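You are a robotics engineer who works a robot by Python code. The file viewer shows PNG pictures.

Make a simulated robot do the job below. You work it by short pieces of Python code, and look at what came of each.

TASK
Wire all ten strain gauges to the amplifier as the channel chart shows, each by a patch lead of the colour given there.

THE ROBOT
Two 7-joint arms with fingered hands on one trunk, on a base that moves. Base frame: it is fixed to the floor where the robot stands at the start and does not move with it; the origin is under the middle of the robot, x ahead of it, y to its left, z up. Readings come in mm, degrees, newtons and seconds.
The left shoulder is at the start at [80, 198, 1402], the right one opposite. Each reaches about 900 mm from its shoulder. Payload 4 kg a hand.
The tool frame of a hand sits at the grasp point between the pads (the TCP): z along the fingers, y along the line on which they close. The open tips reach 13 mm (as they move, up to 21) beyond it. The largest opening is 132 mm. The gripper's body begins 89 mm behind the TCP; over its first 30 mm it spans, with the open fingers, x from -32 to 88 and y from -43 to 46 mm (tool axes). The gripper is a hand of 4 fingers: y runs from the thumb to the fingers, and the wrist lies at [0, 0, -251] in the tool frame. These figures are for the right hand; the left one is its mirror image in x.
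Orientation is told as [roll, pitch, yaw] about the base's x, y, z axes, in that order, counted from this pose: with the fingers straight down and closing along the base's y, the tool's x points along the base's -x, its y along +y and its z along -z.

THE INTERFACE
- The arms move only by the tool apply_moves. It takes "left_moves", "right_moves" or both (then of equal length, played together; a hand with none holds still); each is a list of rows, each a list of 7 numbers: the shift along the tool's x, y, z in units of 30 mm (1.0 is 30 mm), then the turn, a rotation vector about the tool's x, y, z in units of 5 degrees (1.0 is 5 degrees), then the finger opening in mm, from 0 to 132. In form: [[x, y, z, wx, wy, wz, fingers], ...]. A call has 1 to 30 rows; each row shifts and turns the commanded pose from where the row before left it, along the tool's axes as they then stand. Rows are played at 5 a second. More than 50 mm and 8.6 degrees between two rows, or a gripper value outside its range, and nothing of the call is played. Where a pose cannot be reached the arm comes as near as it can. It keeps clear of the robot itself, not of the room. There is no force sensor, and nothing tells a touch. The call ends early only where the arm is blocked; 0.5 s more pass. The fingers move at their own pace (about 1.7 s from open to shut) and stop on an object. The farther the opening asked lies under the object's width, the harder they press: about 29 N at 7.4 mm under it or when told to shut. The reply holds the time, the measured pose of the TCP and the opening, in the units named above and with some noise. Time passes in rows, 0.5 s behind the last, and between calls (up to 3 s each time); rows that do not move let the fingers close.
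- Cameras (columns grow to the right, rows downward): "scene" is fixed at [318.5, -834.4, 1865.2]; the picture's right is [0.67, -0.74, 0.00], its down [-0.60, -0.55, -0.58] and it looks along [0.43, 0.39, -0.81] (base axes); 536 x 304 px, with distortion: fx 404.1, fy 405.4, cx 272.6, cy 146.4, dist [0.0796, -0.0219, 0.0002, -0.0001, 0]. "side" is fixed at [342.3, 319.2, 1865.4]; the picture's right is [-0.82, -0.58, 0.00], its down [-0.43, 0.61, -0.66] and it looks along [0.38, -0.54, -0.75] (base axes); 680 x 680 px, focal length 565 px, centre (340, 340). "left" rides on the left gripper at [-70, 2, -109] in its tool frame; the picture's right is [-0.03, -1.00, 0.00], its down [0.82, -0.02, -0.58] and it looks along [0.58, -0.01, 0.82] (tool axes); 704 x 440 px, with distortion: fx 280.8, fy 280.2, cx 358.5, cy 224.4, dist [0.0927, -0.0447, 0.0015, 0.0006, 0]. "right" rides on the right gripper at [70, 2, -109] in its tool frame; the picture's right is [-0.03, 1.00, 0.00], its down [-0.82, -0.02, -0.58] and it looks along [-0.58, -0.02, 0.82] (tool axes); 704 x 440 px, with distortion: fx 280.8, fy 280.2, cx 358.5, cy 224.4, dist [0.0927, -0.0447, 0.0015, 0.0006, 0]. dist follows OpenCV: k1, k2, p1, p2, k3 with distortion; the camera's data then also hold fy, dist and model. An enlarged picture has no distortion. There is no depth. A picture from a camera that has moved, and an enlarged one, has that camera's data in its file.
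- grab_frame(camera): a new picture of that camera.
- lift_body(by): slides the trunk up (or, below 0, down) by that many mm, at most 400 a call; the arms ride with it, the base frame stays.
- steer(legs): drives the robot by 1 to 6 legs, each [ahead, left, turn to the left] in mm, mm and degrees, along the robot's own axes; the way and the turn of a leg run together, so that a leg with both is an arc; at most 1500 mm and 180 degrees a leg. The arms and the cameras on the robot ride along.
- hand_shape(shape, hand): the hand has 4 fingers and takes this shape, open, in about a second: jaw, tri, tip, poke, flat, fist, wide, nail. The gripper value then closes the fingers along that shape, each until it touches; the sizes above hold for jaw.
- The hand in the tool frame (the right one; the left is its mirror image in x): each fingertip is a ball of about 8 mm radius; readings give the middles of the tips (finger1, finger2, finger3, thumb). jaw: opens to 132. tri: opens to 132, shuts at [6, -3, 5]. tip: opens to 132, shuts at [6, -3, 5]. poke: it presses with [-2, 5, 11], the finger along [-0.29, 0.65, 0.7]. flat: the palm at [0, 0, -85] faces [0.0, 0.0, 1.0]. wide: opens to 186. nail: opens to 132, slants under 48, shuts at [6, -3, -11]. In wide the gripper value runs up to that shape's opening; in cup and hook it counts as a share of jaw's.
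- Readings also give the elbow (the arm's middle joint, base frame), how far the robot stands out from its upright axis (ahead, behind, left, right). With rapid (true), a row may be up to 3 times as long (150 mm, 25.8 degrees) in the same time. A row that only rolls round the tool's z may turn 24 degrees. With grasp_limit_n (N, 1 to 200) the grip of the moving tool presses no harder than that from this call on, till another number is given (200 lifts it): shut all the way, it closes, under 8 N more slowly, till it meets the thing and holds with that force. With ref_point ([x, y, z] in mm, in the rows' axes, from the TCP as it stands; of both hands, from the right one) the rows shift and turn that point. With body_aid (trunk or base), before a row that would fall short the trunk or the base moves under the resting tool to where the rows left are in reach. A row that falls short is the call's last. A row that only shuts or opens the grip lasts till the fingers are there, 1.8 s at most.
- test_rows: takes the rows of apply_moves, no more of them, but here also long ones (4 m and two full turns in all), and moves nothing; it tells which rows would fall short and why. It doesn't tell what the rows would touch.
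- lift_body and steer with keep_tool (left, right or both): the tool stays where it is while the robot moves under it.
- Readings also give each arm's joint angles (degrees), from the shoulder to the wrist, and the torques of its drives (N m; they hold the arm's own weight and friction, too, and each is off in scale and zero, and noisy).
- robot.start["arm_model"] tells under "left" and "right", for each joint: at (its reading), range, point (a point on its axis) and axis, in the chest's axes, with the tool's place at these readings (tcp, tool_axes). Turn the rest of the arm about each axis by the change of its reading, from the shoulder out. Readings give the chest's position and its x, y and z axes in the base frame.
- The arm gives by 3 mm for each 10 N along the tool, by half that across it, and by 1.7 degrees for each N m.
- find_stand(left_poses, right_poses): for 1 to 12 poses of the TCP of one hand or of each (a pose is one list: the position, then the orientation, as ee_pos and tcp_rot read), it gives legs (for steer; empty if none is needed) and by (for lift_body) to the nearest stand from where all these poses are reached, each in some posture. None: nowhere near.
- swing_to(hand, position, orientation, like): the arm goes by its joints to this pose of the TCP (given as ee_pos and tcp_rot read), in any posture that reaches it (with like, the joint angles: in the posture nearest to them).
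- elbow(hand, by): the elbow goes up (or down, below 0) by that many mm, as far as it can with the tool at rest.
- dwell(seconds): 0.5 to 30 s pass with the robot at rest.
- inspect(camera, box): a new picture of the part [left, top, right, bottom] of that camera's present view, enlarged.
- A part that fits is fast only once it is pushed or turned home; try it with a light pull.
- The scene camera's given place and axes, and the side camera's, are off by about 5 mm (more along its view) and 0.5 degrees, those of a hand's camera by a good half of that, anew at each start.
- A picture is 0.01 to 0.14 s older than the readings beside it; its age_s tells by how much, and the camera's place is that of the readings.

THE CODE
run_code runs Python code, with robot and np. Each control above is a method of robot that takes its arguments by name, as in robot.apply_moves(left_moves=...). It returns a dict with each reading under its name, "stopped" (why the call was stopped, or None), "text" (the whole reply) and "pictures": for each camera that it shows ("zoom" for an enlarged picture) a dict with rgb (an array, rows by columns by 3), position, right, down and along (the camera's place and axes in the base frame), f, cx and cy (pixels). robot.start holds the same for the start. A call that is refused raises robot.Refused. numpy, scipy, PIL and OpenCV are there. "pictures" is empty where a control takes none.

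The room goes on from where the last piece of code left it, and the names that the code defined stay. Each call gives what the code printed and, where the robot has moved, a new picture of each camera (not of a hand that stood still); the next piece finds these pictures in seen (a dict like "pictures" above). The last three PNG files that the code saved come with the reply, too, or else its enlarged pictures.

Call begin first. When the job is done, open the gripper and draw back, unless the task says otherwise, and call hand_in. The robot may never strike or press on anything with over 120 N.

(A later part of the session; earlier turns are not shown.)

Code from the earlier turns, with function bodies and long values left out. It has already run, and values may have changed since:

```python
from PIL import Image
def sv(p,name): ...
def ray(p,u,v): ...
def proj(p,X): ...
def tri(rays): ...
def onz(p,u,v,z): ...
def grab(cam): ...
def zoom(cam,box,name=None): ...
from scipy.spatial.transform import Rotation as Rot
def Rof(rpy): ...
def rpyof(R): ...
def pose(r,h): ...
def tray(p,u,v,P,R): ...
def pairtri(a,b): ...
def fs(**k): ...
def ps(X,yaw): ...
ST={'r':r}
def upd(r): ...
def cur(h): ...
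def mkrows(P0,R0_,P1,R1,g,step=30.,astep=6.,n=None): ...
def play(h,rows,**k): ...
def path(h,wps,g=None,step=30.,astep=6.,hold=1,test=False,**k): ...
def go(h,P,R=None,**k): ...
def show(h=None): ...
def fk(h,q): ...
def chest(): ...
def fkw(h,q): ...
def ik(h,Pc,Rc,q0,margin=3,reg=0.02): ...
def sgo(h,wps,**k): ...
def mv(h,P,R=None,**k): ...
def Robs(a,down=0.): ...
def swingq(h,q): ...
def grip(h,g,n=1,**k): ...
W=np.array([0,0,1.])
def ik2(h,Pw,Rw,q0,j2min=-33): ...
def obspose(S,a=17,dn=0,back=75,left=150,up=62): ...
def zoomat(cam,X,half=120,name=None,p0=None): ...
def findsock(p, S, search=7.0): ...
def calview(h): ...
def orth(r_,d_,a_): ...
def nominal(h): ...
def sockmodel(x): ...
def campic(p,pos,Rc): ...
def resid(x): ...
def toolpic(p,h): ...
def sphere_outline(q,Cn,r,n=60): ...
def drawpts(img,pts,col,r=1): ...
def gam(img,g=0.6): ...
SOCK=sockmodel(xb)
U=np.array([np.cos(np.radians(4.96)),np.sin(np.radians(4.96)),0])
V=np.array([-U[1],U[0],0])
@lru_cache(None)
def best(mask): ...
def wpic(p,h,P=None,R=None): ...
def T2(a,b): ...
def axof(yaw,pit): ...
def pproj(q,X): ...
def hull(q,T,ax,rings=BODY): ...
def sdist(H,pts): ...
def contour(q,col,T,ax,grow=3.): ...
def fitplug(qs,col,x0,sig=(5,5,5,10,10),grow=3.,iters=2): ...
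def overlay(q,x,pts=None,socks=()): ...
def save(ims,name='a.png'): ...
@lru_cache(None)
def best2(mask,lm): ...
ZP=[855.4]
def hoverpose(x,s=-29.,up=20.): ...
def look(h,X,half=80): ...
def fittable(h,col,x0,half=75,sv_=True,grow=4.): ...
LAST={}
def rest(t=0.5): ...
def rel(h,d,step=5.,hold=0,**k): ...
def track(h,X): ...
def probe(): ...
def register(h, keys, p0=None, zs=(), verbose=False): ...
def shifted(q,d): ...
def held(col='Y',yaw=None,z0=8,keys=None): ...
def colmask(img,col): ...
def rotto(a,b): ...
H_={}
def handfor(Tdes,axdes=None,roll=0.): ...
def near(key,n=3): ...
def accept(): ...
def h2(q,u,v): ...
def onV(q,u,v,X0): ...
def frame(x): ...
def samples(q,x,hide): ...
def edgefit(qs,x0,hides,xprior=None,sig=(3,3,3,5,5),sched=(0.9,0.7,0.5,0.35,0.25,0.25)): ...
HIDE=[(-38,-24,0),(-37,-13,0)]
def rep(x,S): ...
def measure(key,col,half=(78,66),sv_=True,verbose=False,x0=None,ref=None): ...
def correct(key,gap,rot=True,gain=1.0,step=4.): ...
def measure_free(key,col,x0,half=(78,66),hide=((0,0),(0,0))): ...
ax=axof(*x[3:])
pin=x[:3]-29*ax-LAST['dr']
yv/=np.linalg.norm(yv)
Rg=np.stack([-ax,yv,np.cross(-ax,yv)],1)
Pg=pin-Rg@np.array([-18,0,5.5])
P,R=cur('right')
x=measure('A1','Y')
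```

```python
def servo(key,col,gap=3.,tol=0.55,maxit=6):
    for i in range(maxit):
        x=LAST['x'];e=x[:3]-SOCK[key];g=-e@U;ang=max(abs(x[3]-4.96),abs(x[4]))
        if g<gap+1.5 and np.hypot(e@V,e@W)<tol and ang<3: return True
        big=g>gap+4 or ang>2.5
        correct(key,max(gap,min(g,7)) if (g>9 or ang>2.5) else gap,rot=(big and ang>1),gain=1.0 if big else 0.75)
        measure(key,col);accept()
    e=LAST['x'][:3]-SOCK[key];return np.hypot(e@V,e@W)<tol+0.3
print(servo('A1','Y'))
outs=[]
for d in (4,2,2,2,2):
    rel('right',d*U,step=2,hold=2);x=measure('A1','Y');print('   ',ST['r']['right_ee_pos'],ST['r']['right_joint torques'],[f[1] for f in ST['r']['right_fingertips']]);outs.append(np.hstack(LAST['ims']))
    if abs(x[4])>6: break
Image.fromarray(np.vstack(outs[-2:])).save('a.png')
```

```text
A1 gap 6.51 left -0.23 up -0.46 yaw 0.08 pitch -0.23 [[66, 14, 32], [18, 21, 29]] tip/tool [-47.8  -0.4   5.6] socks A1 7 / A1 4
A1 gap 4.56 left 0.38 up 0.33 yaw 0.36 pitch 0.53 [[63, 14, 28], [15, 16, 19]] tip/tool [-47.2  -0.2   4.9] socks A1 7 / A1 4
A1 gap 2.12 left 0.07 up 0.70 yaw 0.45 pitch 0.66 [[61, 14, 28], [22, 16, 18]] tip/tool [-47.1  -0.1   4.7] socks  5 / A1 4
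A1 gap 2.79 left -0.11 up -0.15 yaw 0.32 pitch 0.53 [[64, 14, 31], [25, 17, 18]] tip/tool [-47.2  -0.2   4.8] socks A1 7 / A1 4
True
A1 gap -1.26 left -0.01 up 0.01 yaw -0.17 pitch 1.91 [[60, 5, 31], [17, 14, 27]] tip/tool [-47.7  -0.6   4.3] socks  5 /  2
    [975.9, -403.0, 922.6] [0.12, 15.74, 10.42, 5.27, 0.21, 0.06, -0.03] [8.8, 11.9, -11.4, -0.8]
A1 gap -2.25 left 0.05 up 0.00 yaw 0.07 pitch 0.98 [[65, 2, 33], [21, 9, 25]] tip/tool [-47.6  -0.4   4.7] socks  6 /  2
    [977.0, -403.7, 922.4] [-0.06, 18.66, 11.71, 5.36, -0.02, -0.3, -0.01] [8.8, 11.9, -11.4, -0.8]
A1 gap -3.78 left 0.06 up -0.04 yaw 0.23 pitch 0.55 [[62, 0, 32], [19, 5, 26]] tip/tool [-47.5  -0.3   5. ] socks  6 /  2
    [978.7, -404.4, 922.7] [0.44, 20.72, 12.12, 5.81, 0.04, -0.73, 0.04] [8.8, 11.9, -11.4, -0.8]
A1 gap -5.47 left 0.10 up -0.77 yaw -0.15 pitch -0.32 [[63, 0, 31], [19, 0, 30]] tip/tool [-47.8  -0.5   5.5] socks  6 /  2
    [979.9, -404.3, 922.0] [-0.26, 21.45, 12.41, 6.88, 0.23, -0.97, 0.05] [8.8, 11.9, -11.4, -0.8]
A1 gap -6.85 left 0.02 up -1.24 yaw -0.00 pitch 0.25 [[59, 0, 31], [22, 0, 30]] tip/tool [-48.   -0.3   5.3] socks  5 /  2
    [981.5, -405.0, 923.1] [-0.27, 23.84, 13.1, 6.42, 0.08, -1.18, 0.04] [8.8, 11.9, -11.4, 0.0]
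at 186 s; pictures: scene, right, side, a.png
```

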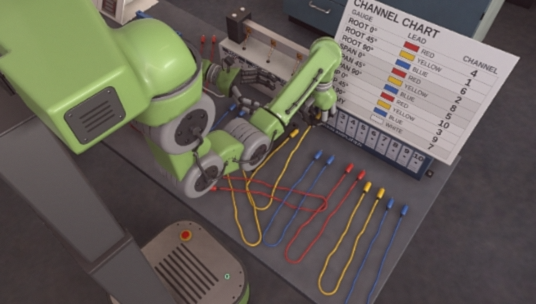

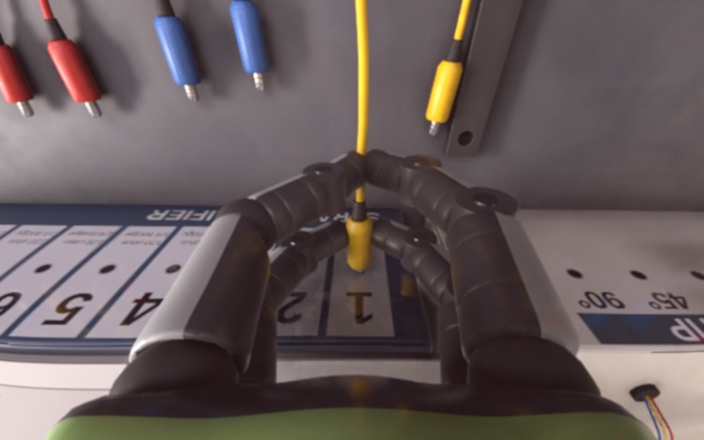

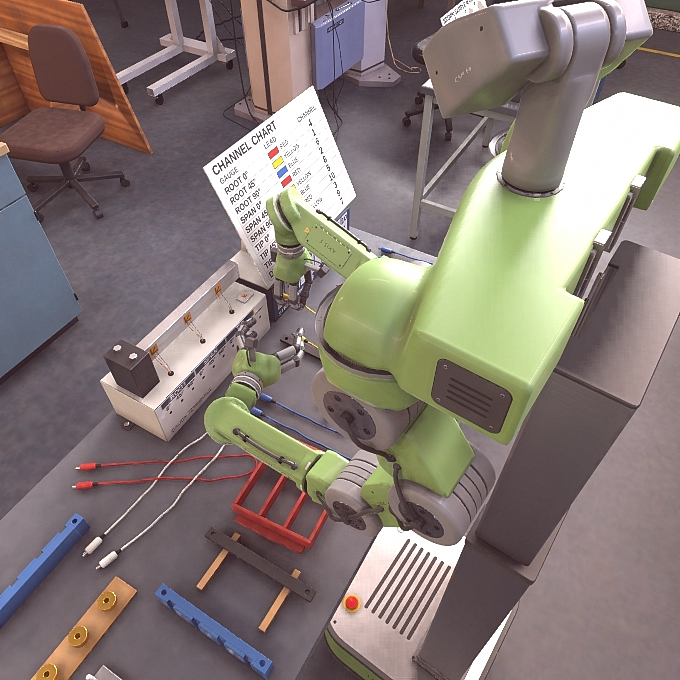

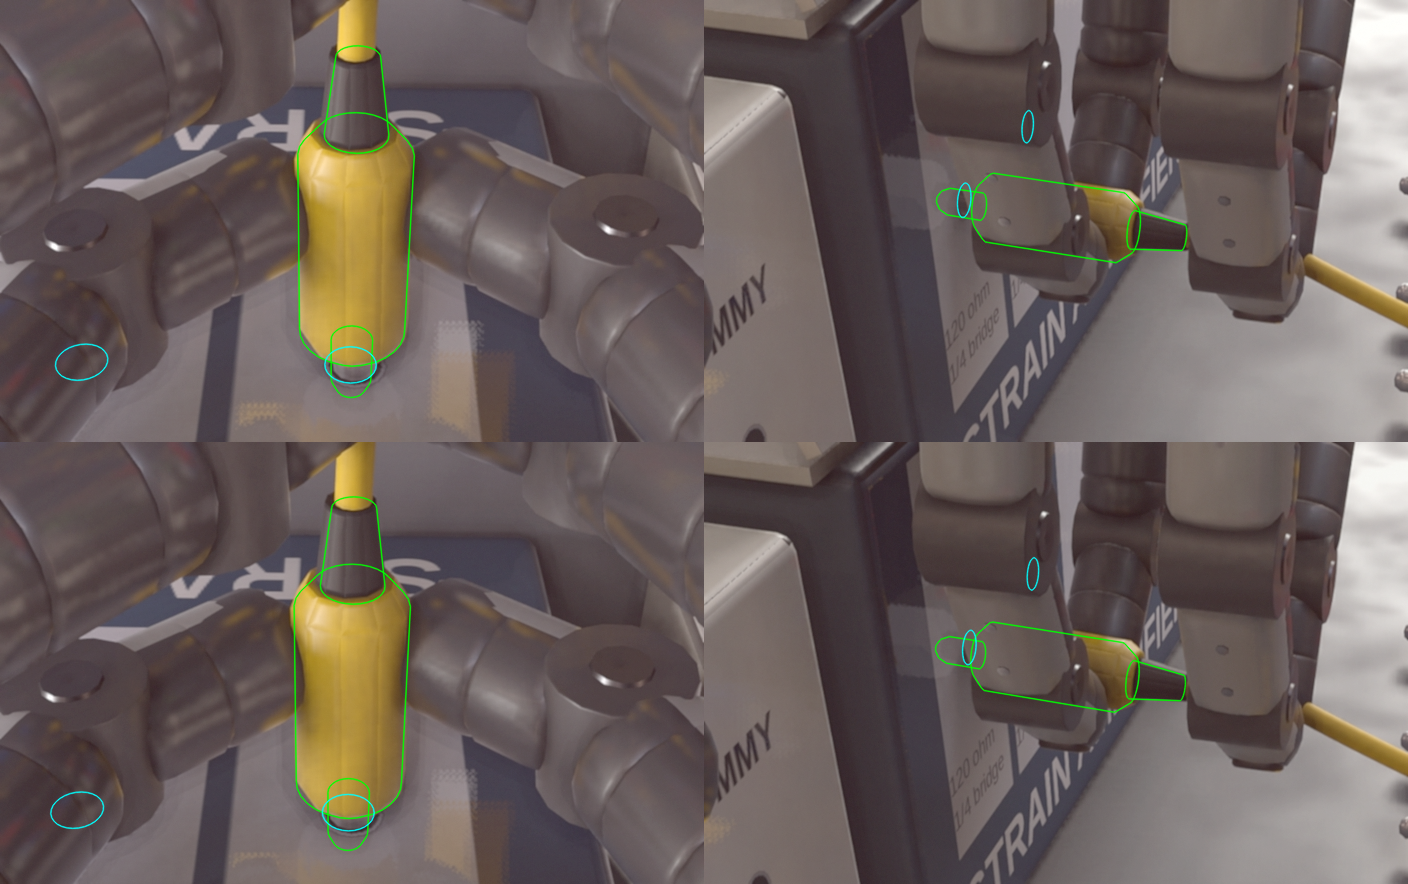

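```python
outs=[]
for d in (2,1.5,1.5):
    rel('right',d*U,step=2,hold=2);x=measure('A1','Y');print('   ',ST['r']['right_ee_pos'],ST['r']['right_tcp_rot'],ST['r']['right_joint torques'],[f[1] for f in ST['r']['right_fingertips']]);outs.append(np.hstack(LAST['ims']))
    if abs(x[4])>6: break
Image.fromarray(np.vstack(outs[-1:])).save('a.png')
```

```text
A1 gap -7.72 left -0.04 up -1.49 yaw -0.34 pitch -0.00 [[61, 0, 30], [24, 0, 29]] tip/tool [-48.1  -0.5   5.5] socks  5 /  2
    [980.7, -403.0, 921.8] [0.1, 0.2, 7.4] [-0.11, 24.2, 13.5, 6.71, 0.29, -1.48, 0.0] [8.8, 11.9, -11.4, 0.0]
A1 gap -10.67 left 0.38 up -0.10 yaw 0.96 pitch 1.47 [[60, 0, 23], [12, 0, 27]] tip/tool [-47.4  -0.2   4.7] socks  5 /  2
    [985.3, -403.7, 923.2] [0.1, 0.1, 7.4] [-0.09, 23.47, 12.78, 6.75, 0.36, -1.26, 0.03] [8.8, 11.9, -11.4, 0.0]
A1 gap -10.81 left 0.05 up -0.49 yaw -0.26 pitch 0.30 [[63, 0, 32], [12, 0, 26]] tip/tool [-47.4  -0.5   5. ] socks  5 /  2
    [985.6, -403.7, 923.1] [0.1, 0.1, 7.4] [0.41, 23.34, 13.55, 7.03, 0.08, -1.61, -0.05] [8.8, 11.9, -11.4, 0.0]
at 188 s; pictures: scene, right, side, a.png
```

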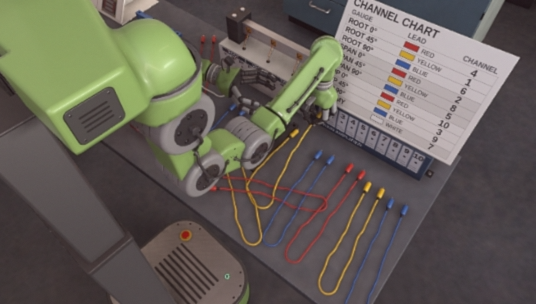

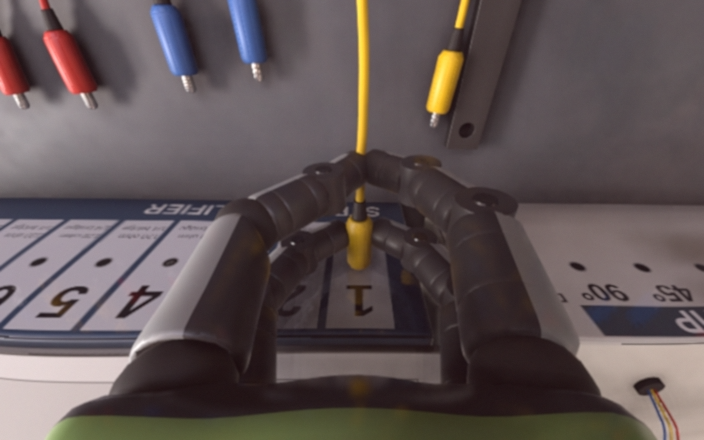

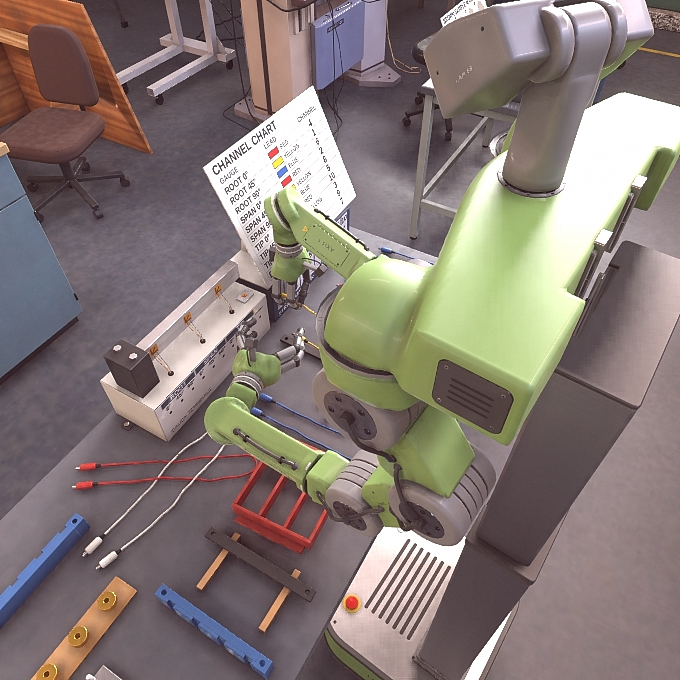

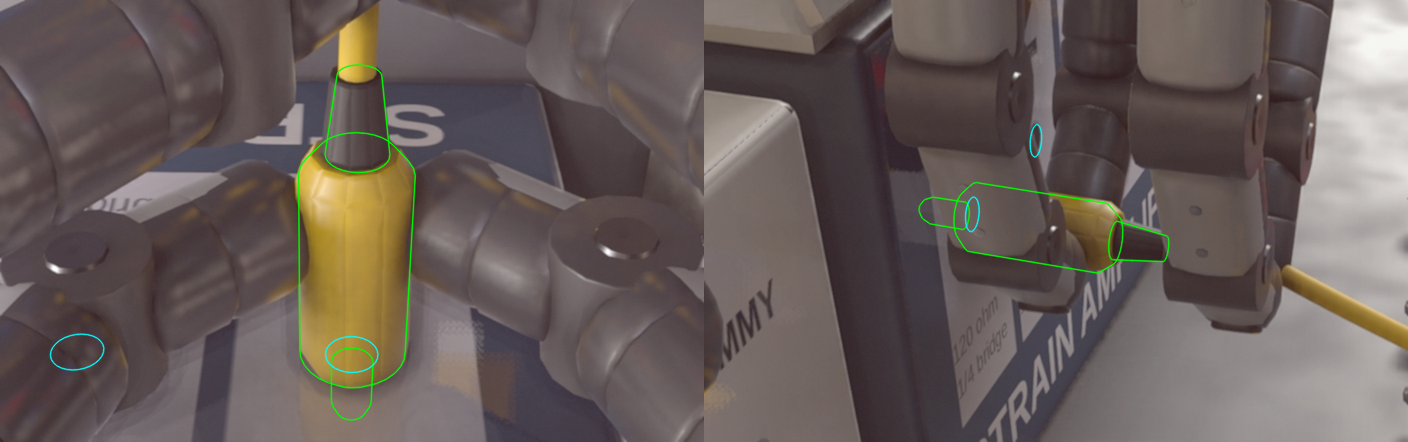

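```python
for d in (-4,-2.5,-1.5):
    rel('right',d*U,step=2,hold=2);x=measure('A1','Y',sv_=False);print('   ',ST['r']['right_ee_pos'],ST['r']['right_joint torques'])
rel('right',2*U,step=2,hold=1)
grip('right',20,2)
rel('right',-6*U+30*W,step=8,hold=1)
x=measure_free('A1','Y',[*(SOCK['A1']+10*U),5,0])
```

```text
A1 gap -10.68 left 0.48 up -0.04 yaw 0.89 pitch 1.34 [[62, 0, 20], [16, 0, 25]] tip/tool [-47.8  -0.2   4.7] socks  5 /  1
    [985.0, -403.7, 923.2] [0.09, 18.23, 11.33, 5.42, 0.16, -0.38, 0.04]
A1 gap -10.38 left -0.14 up 0.22 yaw -0.24 pitch 0.27 [[61, 0, 31], [20, 0, 20]] tip/tool [-47.9  -0.6   5.3] socks  5 /  1
    [985.9, -404.0, 922.4] [0.27, 14.38, 9.82, 5.02, 0.0, 0.51, -0.03]
A1 gap -10.00 left -0.02 up 0.48 yaw -0.32 pitch 0.28 [[59, 0, 30], [20, 0, 20]] tip/tool [-47.8  -0.6   5.1] socks  5 /  1
    [985.6, -403.9, 922.6] [0.01, 12.69, 9.7, 4.83, -0.11, 1.03, -0.02]
A1 gap -10.12 left 0.24 up 0.02 yaw 1.72 pitch -0.11 | gap -10.26 left 0.08 up -0.17 yaw 1.31 pitch -0.28 [[98, 0, 33], [99, 0, 21]]
at 194 s; pictures: scene, right, side, a.png
```

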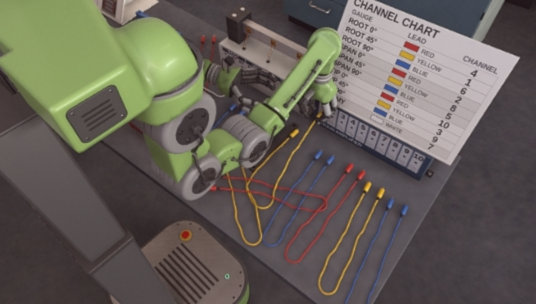

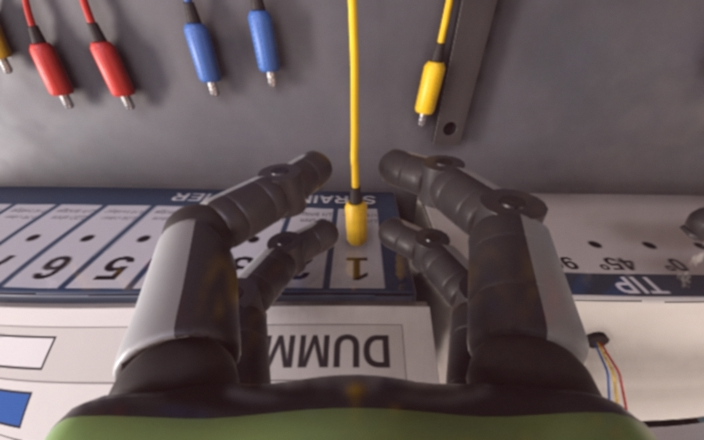

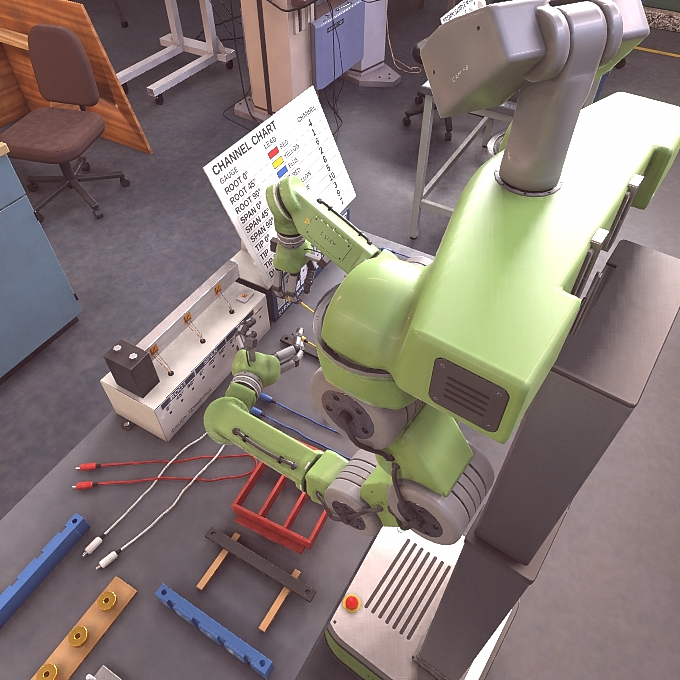

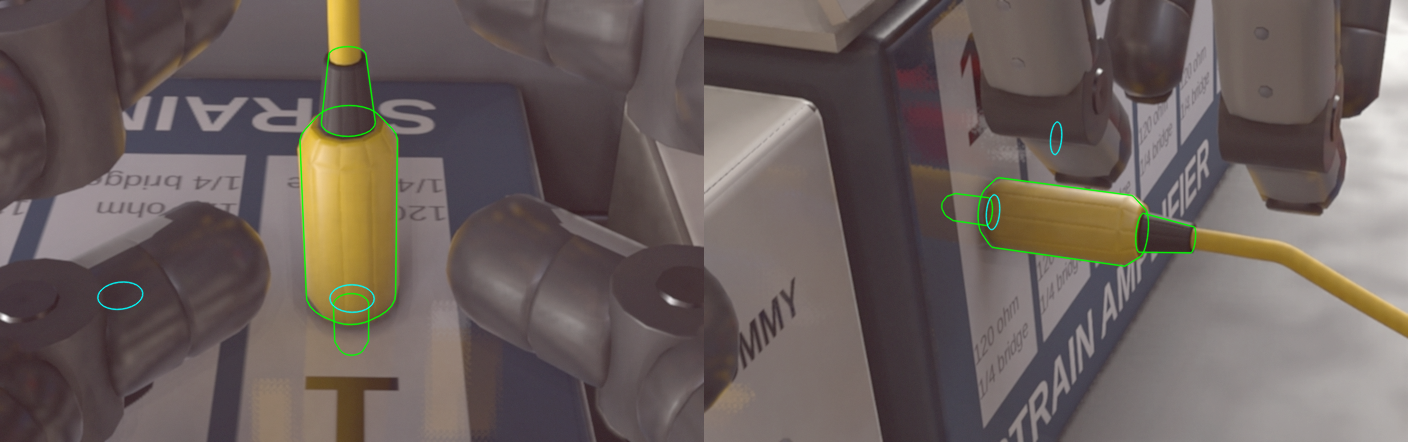

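```python
DONE=['A1']
def ontab(h,u,v,z=None,p=None):
    p=p or wpic(grab(h),h);return onz(p,u,v,ZP[0] if z is None else z)
def initplug(h,tip_uv,boot_uv,p=None):
    p=p or wpic(grab(h),h);a=onz(p,*tip_uv,ZP[0]);b=onz(p,*boot_uv,ZP[0]);d=a-b;m=(a+b)/2;d/=np.linalg.norm(d)
    return np.array([*(m+25*d),np.degrees(np.arctan2(d[1],d[0])),0])
xp=initplug('right',(422,126),(440,44));print(xp)
P,R=cur('right')
sgo('right',[(P-40*U+[0,0,10],R),hoverpose(xp,up=100)],g=30);rest()
xp=fittable('right','Y',xp,half=110)
```

```text
[ 962.35 -358.12  855.2     1.      0.  ]
table fit [ 961.9  -359.23  855.2     0.72   -0.  ] [48.]
at 196 s; pictures: scene, right, side, a.png
```

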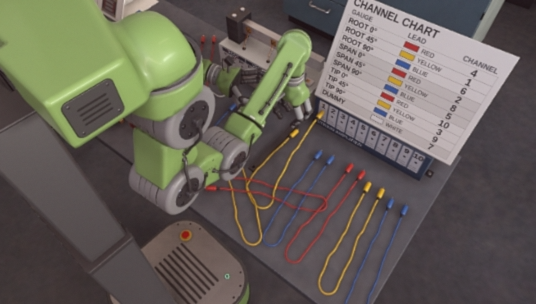

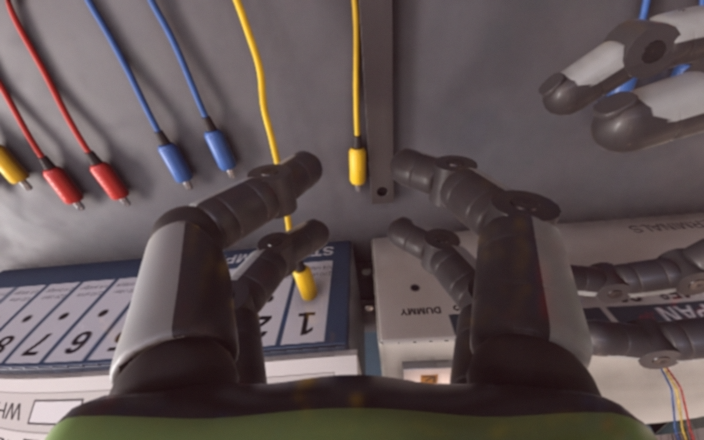

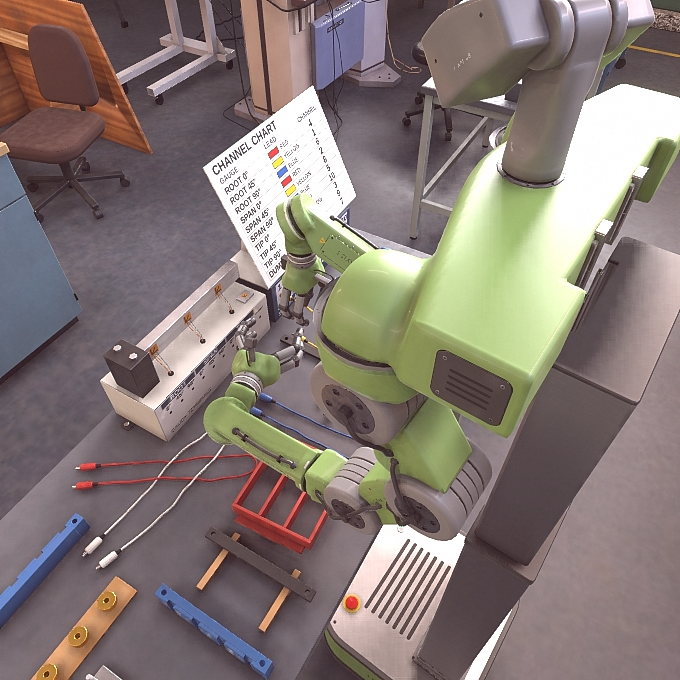

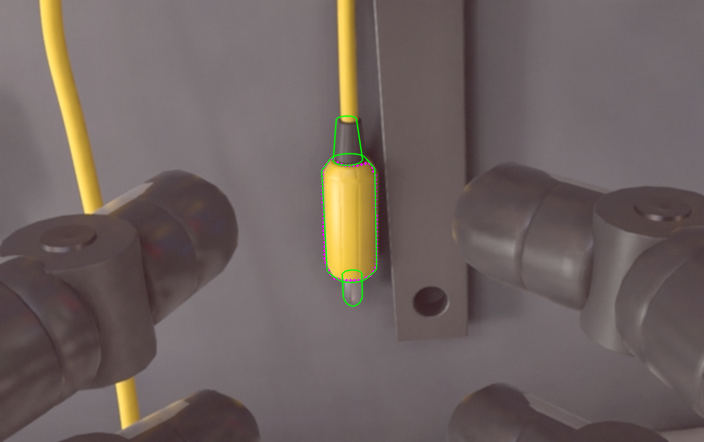

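```python
def pinchpose(pt,yaw,pitchback=0.,roll=0.):
    R=Rof([roll,pitchback,yaw]);return np.array(pt,float)-R@np.array([-18,0,5.]),R
ZT=859.0   # height of a fingertip's middle when it touches the table
y0=-350.6-20
def pp(dy,z): return pinchpose([933,y0+dy,z],1,8)
sgo('right',[pp(8,900),pp(8,ZT+8)],g=24,step=10,hold=1)
sgo('right',[pp(0,ZT+7.5),pp(-5,ZT+5.5),pp(-9,ZT+2.5),pp(-20,ZT+1.5)],step=2,hold=1)
sgo('right',[pp(-16,ZT+3),pp(-16,ZT+22)],step=5,hold=1)
xp=fittable('right','Y',xp+[0,-22,0,0,0],half=90,grow=8)
```

```text
table fit [ 957.81 -389.2   855.2   -13.09   -0.  ] [67.]
at 204 s; pictures: scene, right, side, a.png
```

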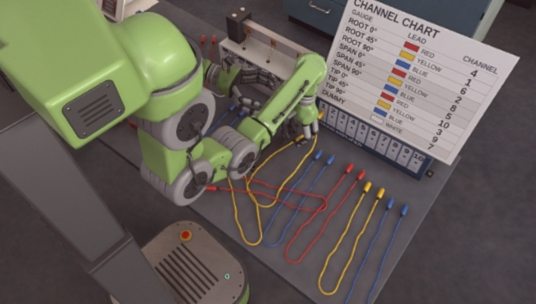

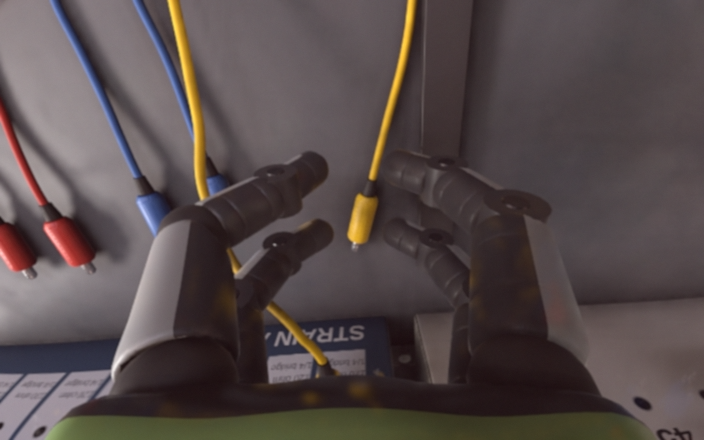

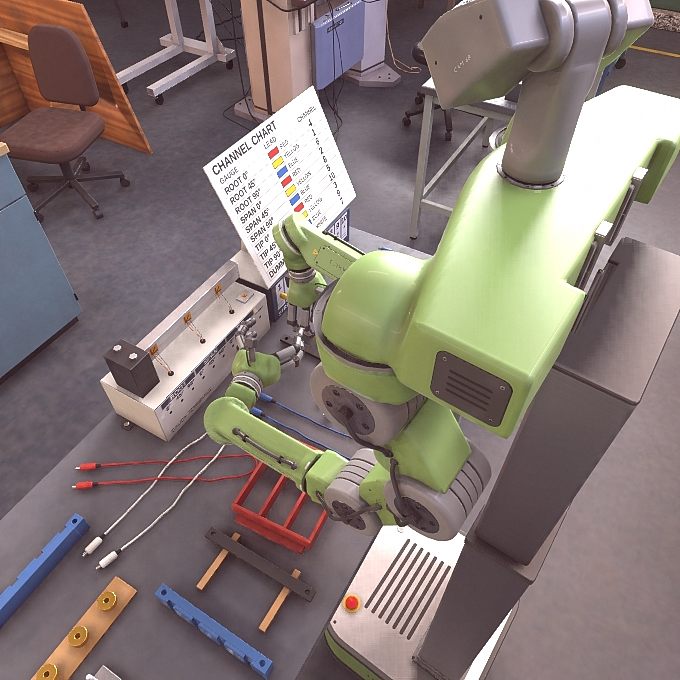

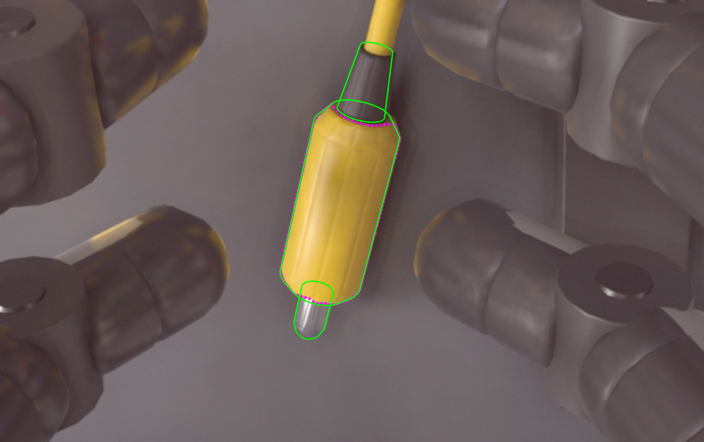

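```python
def pick(x,s=-30.,yaw=None,pb=3.,press=2.5,F=20,w=20,lift=25,g=0):
    ax=axof(x[3],0);pt=np.array([x[0],x[1],0])+s*ax;yaw=x[3] if yaw is None else yaw
    f=lambda z:pinchpose([pt[0],pt[1],z],yaw,pb)
    sgo('right',[f(ZT+14)],g=w,step=8,hold=2)
    sgo('right',[f(ZT-press)],step=4,hold=1);r=ST['r'];print('down',r['right_ee_pos'],r['right_joint torques'][1:4])
    grip('right',g,2,grasp_limit_n=F);r=ST['r'];print('shut',r['right_ee_pos'],r['right_fingertips'])
    rel('right',[0,0,lift],step=5,hold=2);print('up',ST['r']['right_fingertips'])
    H_['tip']=np.array([-18+s,0,9.]);H_['ax']=Rof([0,pb,0]).T@np.array([1.,0,0])
def inhand(col,keys=None):
    P,R=cur('right');T0=P+R@H_['tip'];a0=R@H_['ax'];X=T0-25*a0
    p0l,zl=look('left',X,66);p0r,zr=look('right',X,78)
    dl,_=register('left',list(SOCK),p0l);dr,_=register('right',list(SOCK),p0r)
    zl=shifted(zl,dl);zr=shifted(zr,dr)
    xi=np.array([*(T0+dr),np.degrees(np.arctan2(a0[1],a0[0])),np.degrees(np.arcsin(a0[2]))])
    xc,cs,inl=fitplug([zr,zl],col,xi,sig=(3,3,3,6,6))
    x,pe,st=max([edgefit([zr,zl],s_,HIDE) for s_ in (xc,xc+[0,0,0,0,2.5],xc+[0,0,0,0,-2.5])],key=lambda r_:np.sum(r_[2]))
    LAST.update(tt=R.T@(x[:3]-P-dr),ax=R.T@axof(*x[3:]));tt,a=LAST['tt'],LAST['ax']
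    print('x',x,st,'tip',tt,'ax',a,'pinch z',(tt+a*(-18-tt[0])/a[0])[2]);save([overlay(zr,x),overlay(zl,x)])
pick(xp,yaw=-6)
inhand('Y')
```

```text
down [910.8, -381.9, 865.9] [7.1, 6.7, 3.08]
shut [910.3, -380.0, 867.6] [[17.8, 6.7, 7.6], [-17.7, 4.5, 7.3], [-18.6, -6.9, 6.8], [18.6, -4.9, 6.6]]
up [[17.8, 6.7, 7.6], [-18.0, 3.7, 6.3], [-17.6, -5.8, 6.5], [18.1, -3.3, 5.6]]
x [ 955.6  -388.48  877.63   -7.25   -0.99] [[22, 0, 0], [20, 1, 1]] tip [-46.31  -1.42   8.07] ax [-1.   -0.02 -0.04] pinch z 9.21379646421908
at 212 s; pictures: scene, right, side, a.png
```

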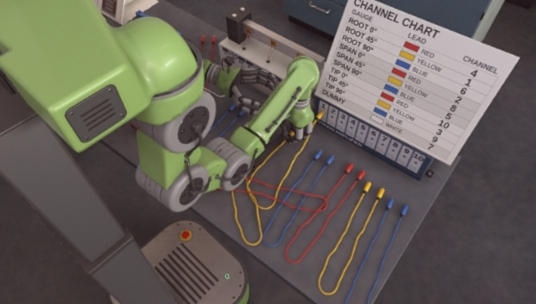

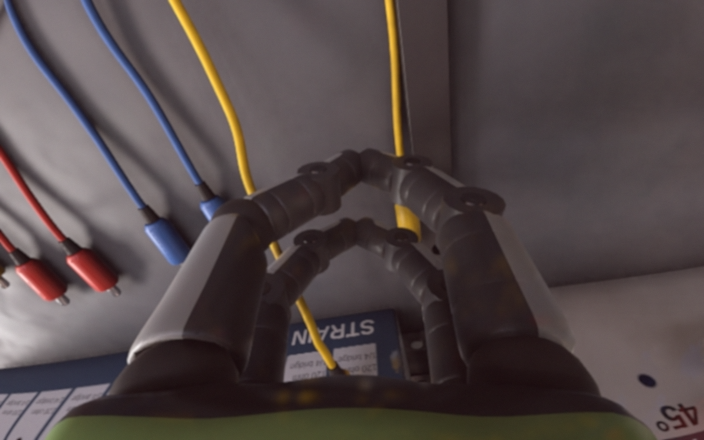

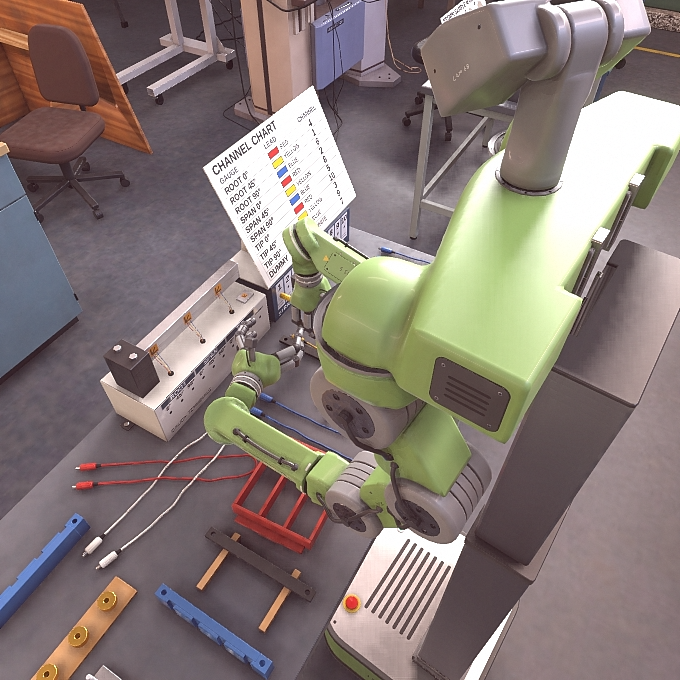

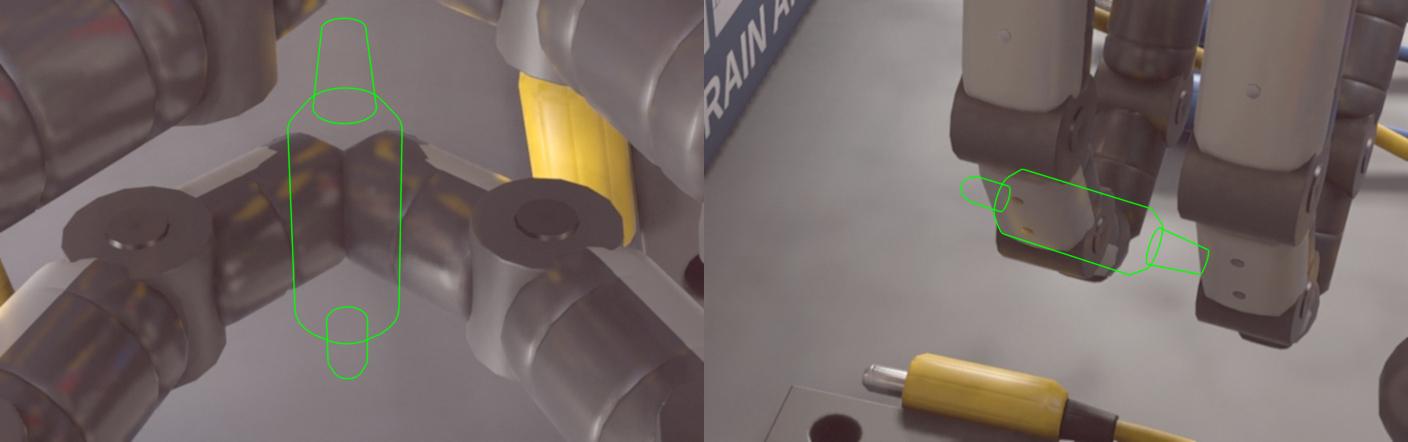

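```python
grip('right',22,2,grasp_limit_n=200)
def pq(y,z,yaw,pb): return pinchpose([931.5,y,z],yaw,pb)
sgo('right',[pq(-362,ZT+25,1,8)],step=8,hold=2)
xp=fittable('right','Y',[961.9,-359.2,855,0.7,0],half=90,grow=6)
```

```text
table fit [ 964.33 -352.74  855.2     4.13   -0.  ] [58.]
at 216 s; pictures: scene, right, side, a.png
```

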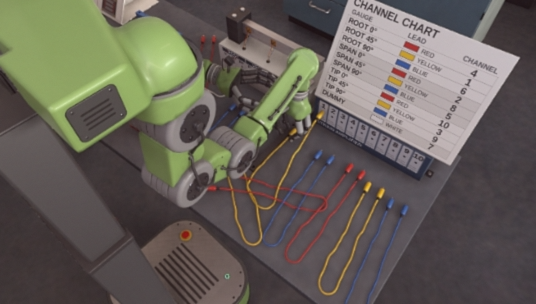

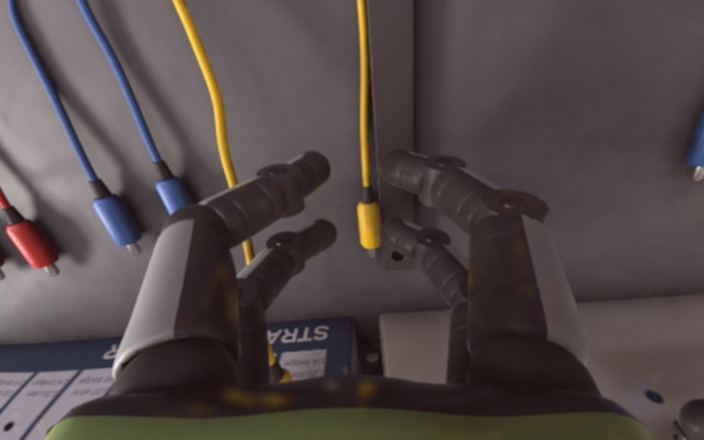

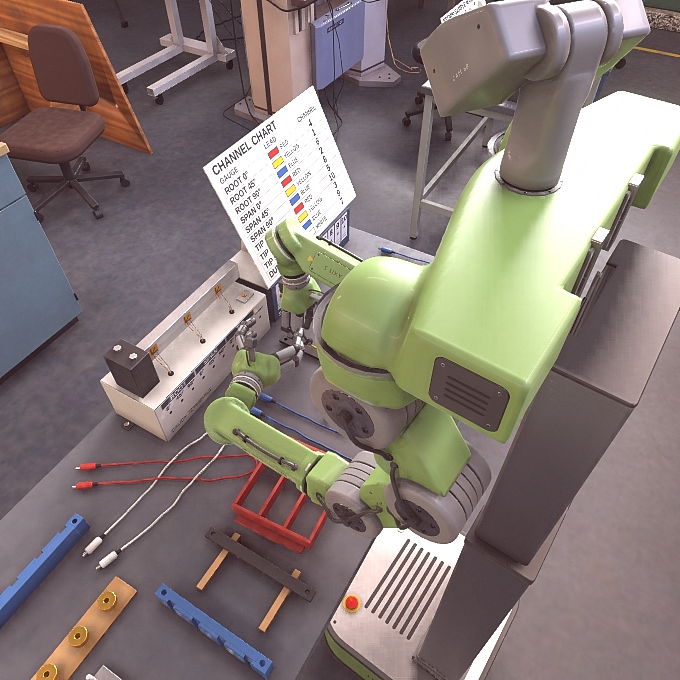

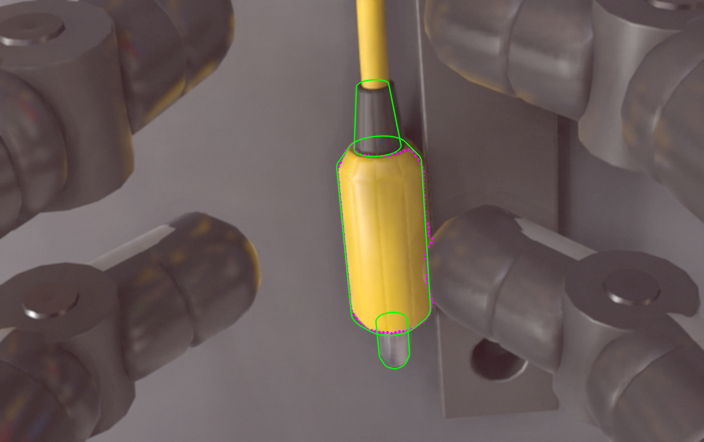

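```python
def pq(ball,z,yaw,pb): return pinchpose([934,ball-19,z],yaw,pb)
sgo('right',[pq(-341,ZT+8,2,8)],step=6,hold=1)
sgo('right',[pq(-349,ZT+7.5,2,8),pq(-354,ZT+5.5,1,8),pq(-358,ZT+2.5,0,8),pq(-378,ZT+1.5,-12,8)],step=2,astep=2,hold=2)
P,R=cur('right');p0r,zr=look('right',P+R@[-10,0,8],110);p0l,zl=look('left',P+R@[-10,0,8],70);save([gam(zr['rgb']),gam(zl['rgb'])]);show('right')
```

```text
right [918.9, -387.7, 875.6] [1.3, 7.2, -11.1] w 21.6 q [-2.1, -5.9, 45.6, 64.0, 126.6, 143.3, 47.5] el [646.1, -410.1, 1084.9]
base [446.8, -214.8, -0.1] chest [447.7, -213.8, 1359.9] t 221.5
at 222 s; pictures: scene, right, side, a.png
```

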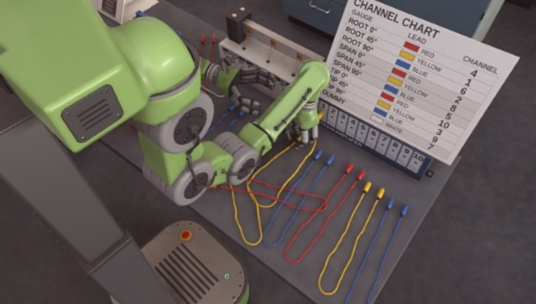

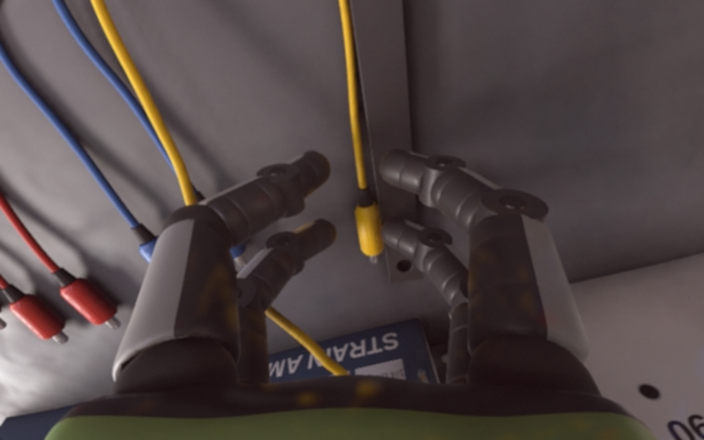

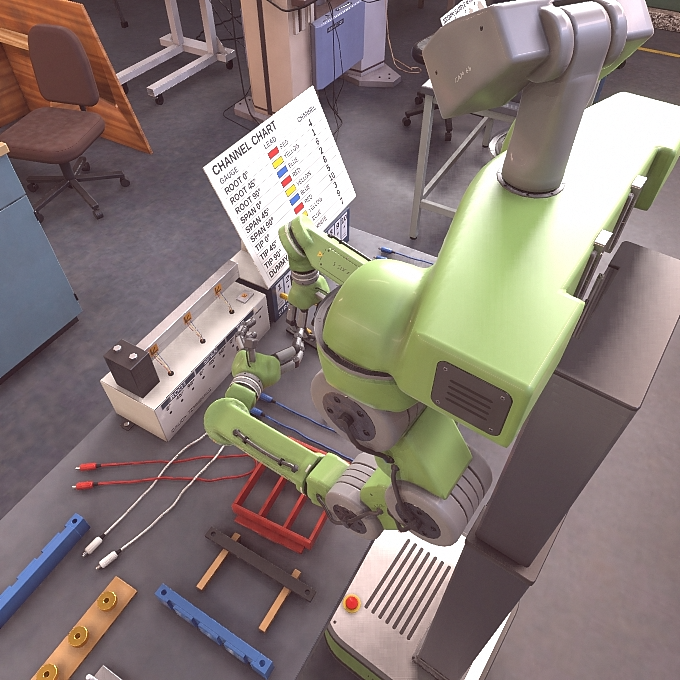

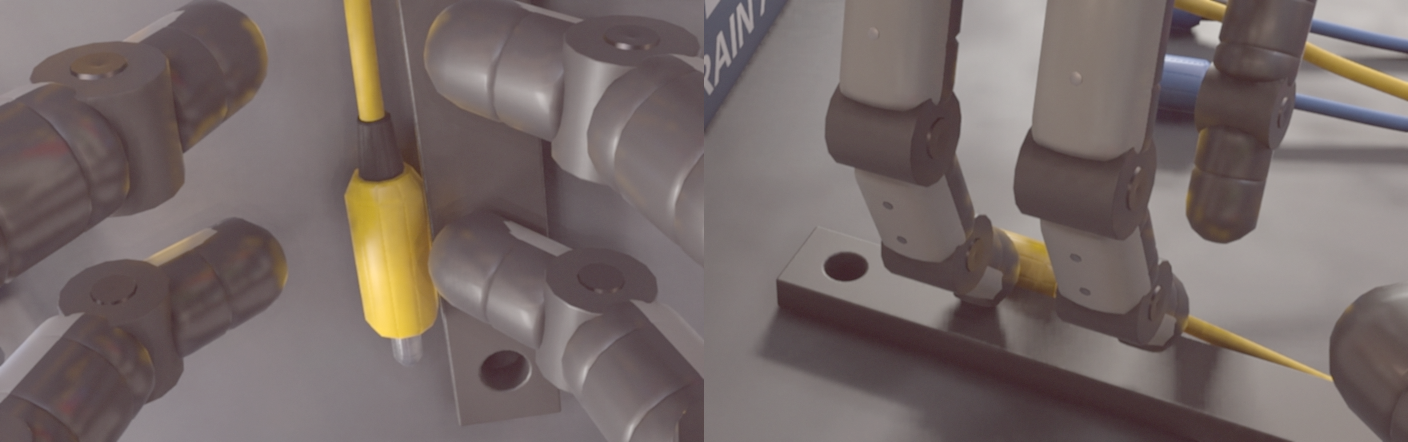

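```python
print('hole now',onz(zr,505,370,856.5))
P,R=cur('right')
go('right',P+np.array([0,14,1.5]),Rot.from_euler('z',3,degrees=True).as_matrix()@R,step=2,hold=1)
P,R=cur('right');p0r,zr=look('right',P+R@[-10,0,8],110);show('right');a=gam(zr['rgb']);z1=zr
go('right',P+np.array([0,14,0]),Rot.from_euler('z',3,degrees=True).as_matrix()@R,step=2,hold=1)
P,R=cur('right');p0r,zr=look('right',P+R@[-10,0,8],110);show('right');save([a,gam(zr['rgb'])])
```

```text
hole now [ 969.85 -369.55  856.5 ]
right [918.4, -380.5, 871.7] [0.4, 7.5, -9.1] w 21.1 q [-4.0, -5.4, 45.5, 63.3, 125.8, 143.2, 46.9] el [646.4, -406.8, 1089.4]
base [446.8, -214.9, -0.2] chest [448.9, -215.7, 1359.0] t 223.9
right [919.3, -367.3, 875.4] [0.3, 7.2, -6.3] w 22.2 q [-6.0, -5.3, 45.6, 63.2, 125.5, 143.2, 46.3] el [649.9, -404.3, 1087.5]
base [446.8, -214.9, -0.1] chest [447.4, -216.6, 1360.2] t 225.7
at 226 s; pictures: scene, right, side, a.png
```

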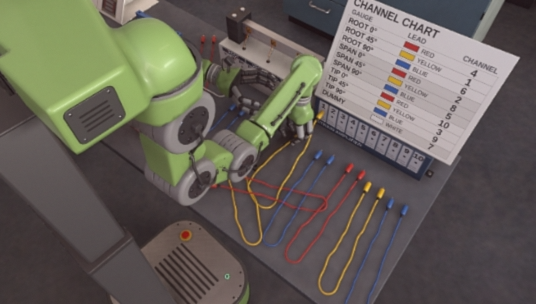

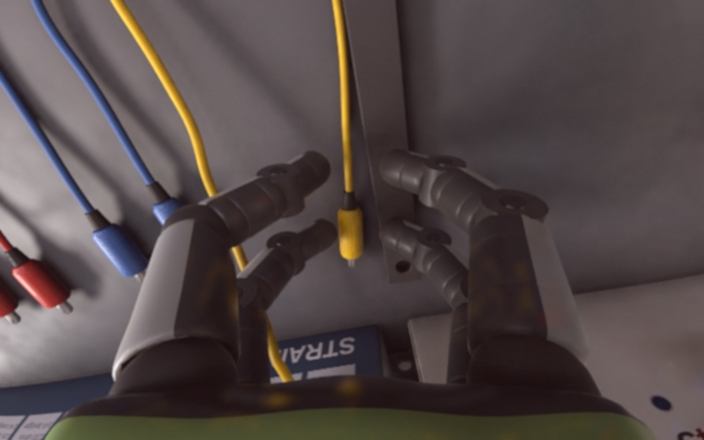

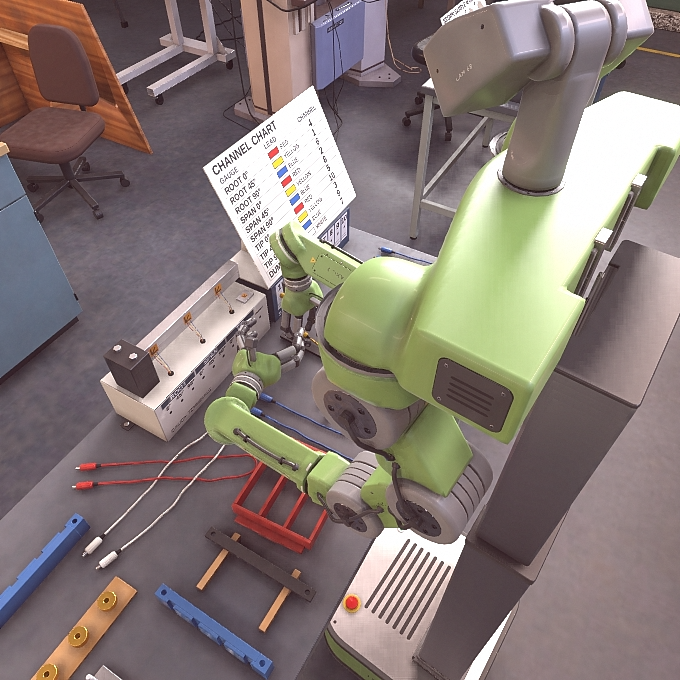

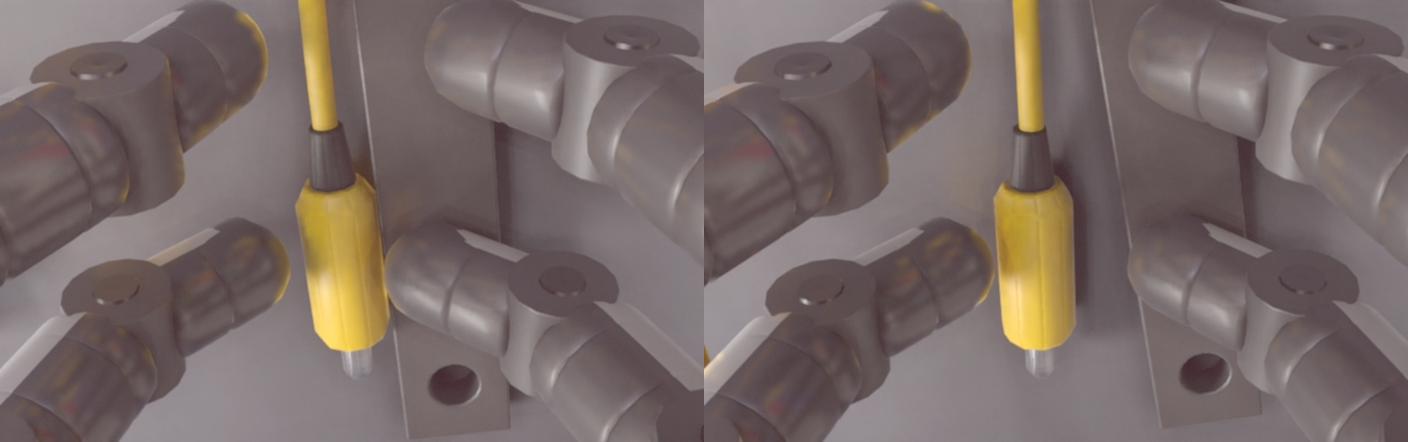

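```python
print('hole now',onz(zr,502,373,856.5))
grip('right',34,2);grip('right',46,2)
rel('right',[0,0,25],step=5,hold=2);grip('right',30,2);rest()
P,R=cur('right');p0r,zr=look('right',[945,-355,856],110);show('right');save([gam(zr['rgb'])],'b.png')
xp=fittable('right','Y',[961,-375,855,0,0],half=90,grow=10)
```

```text
hole now [ 968.57 -345.84  856.5 ]
right [917.4, -363.6, 892.7] [0.0, 8.3, -6.2] w 29.7 q [-6.5, -6.5, 51.0, 60.7, 120.8, 149.1, 41.9] el [652.0, -399.8, 1097.4]
base [446.8, -214.9, -0.1] chest [450.9, -217.3, 1359.2] t 231.3
table fit [ 961.  -375.   855.2    0.     0. ] [0.]
at 231 s; pictures: scene, right, side, b.png, a.png
```

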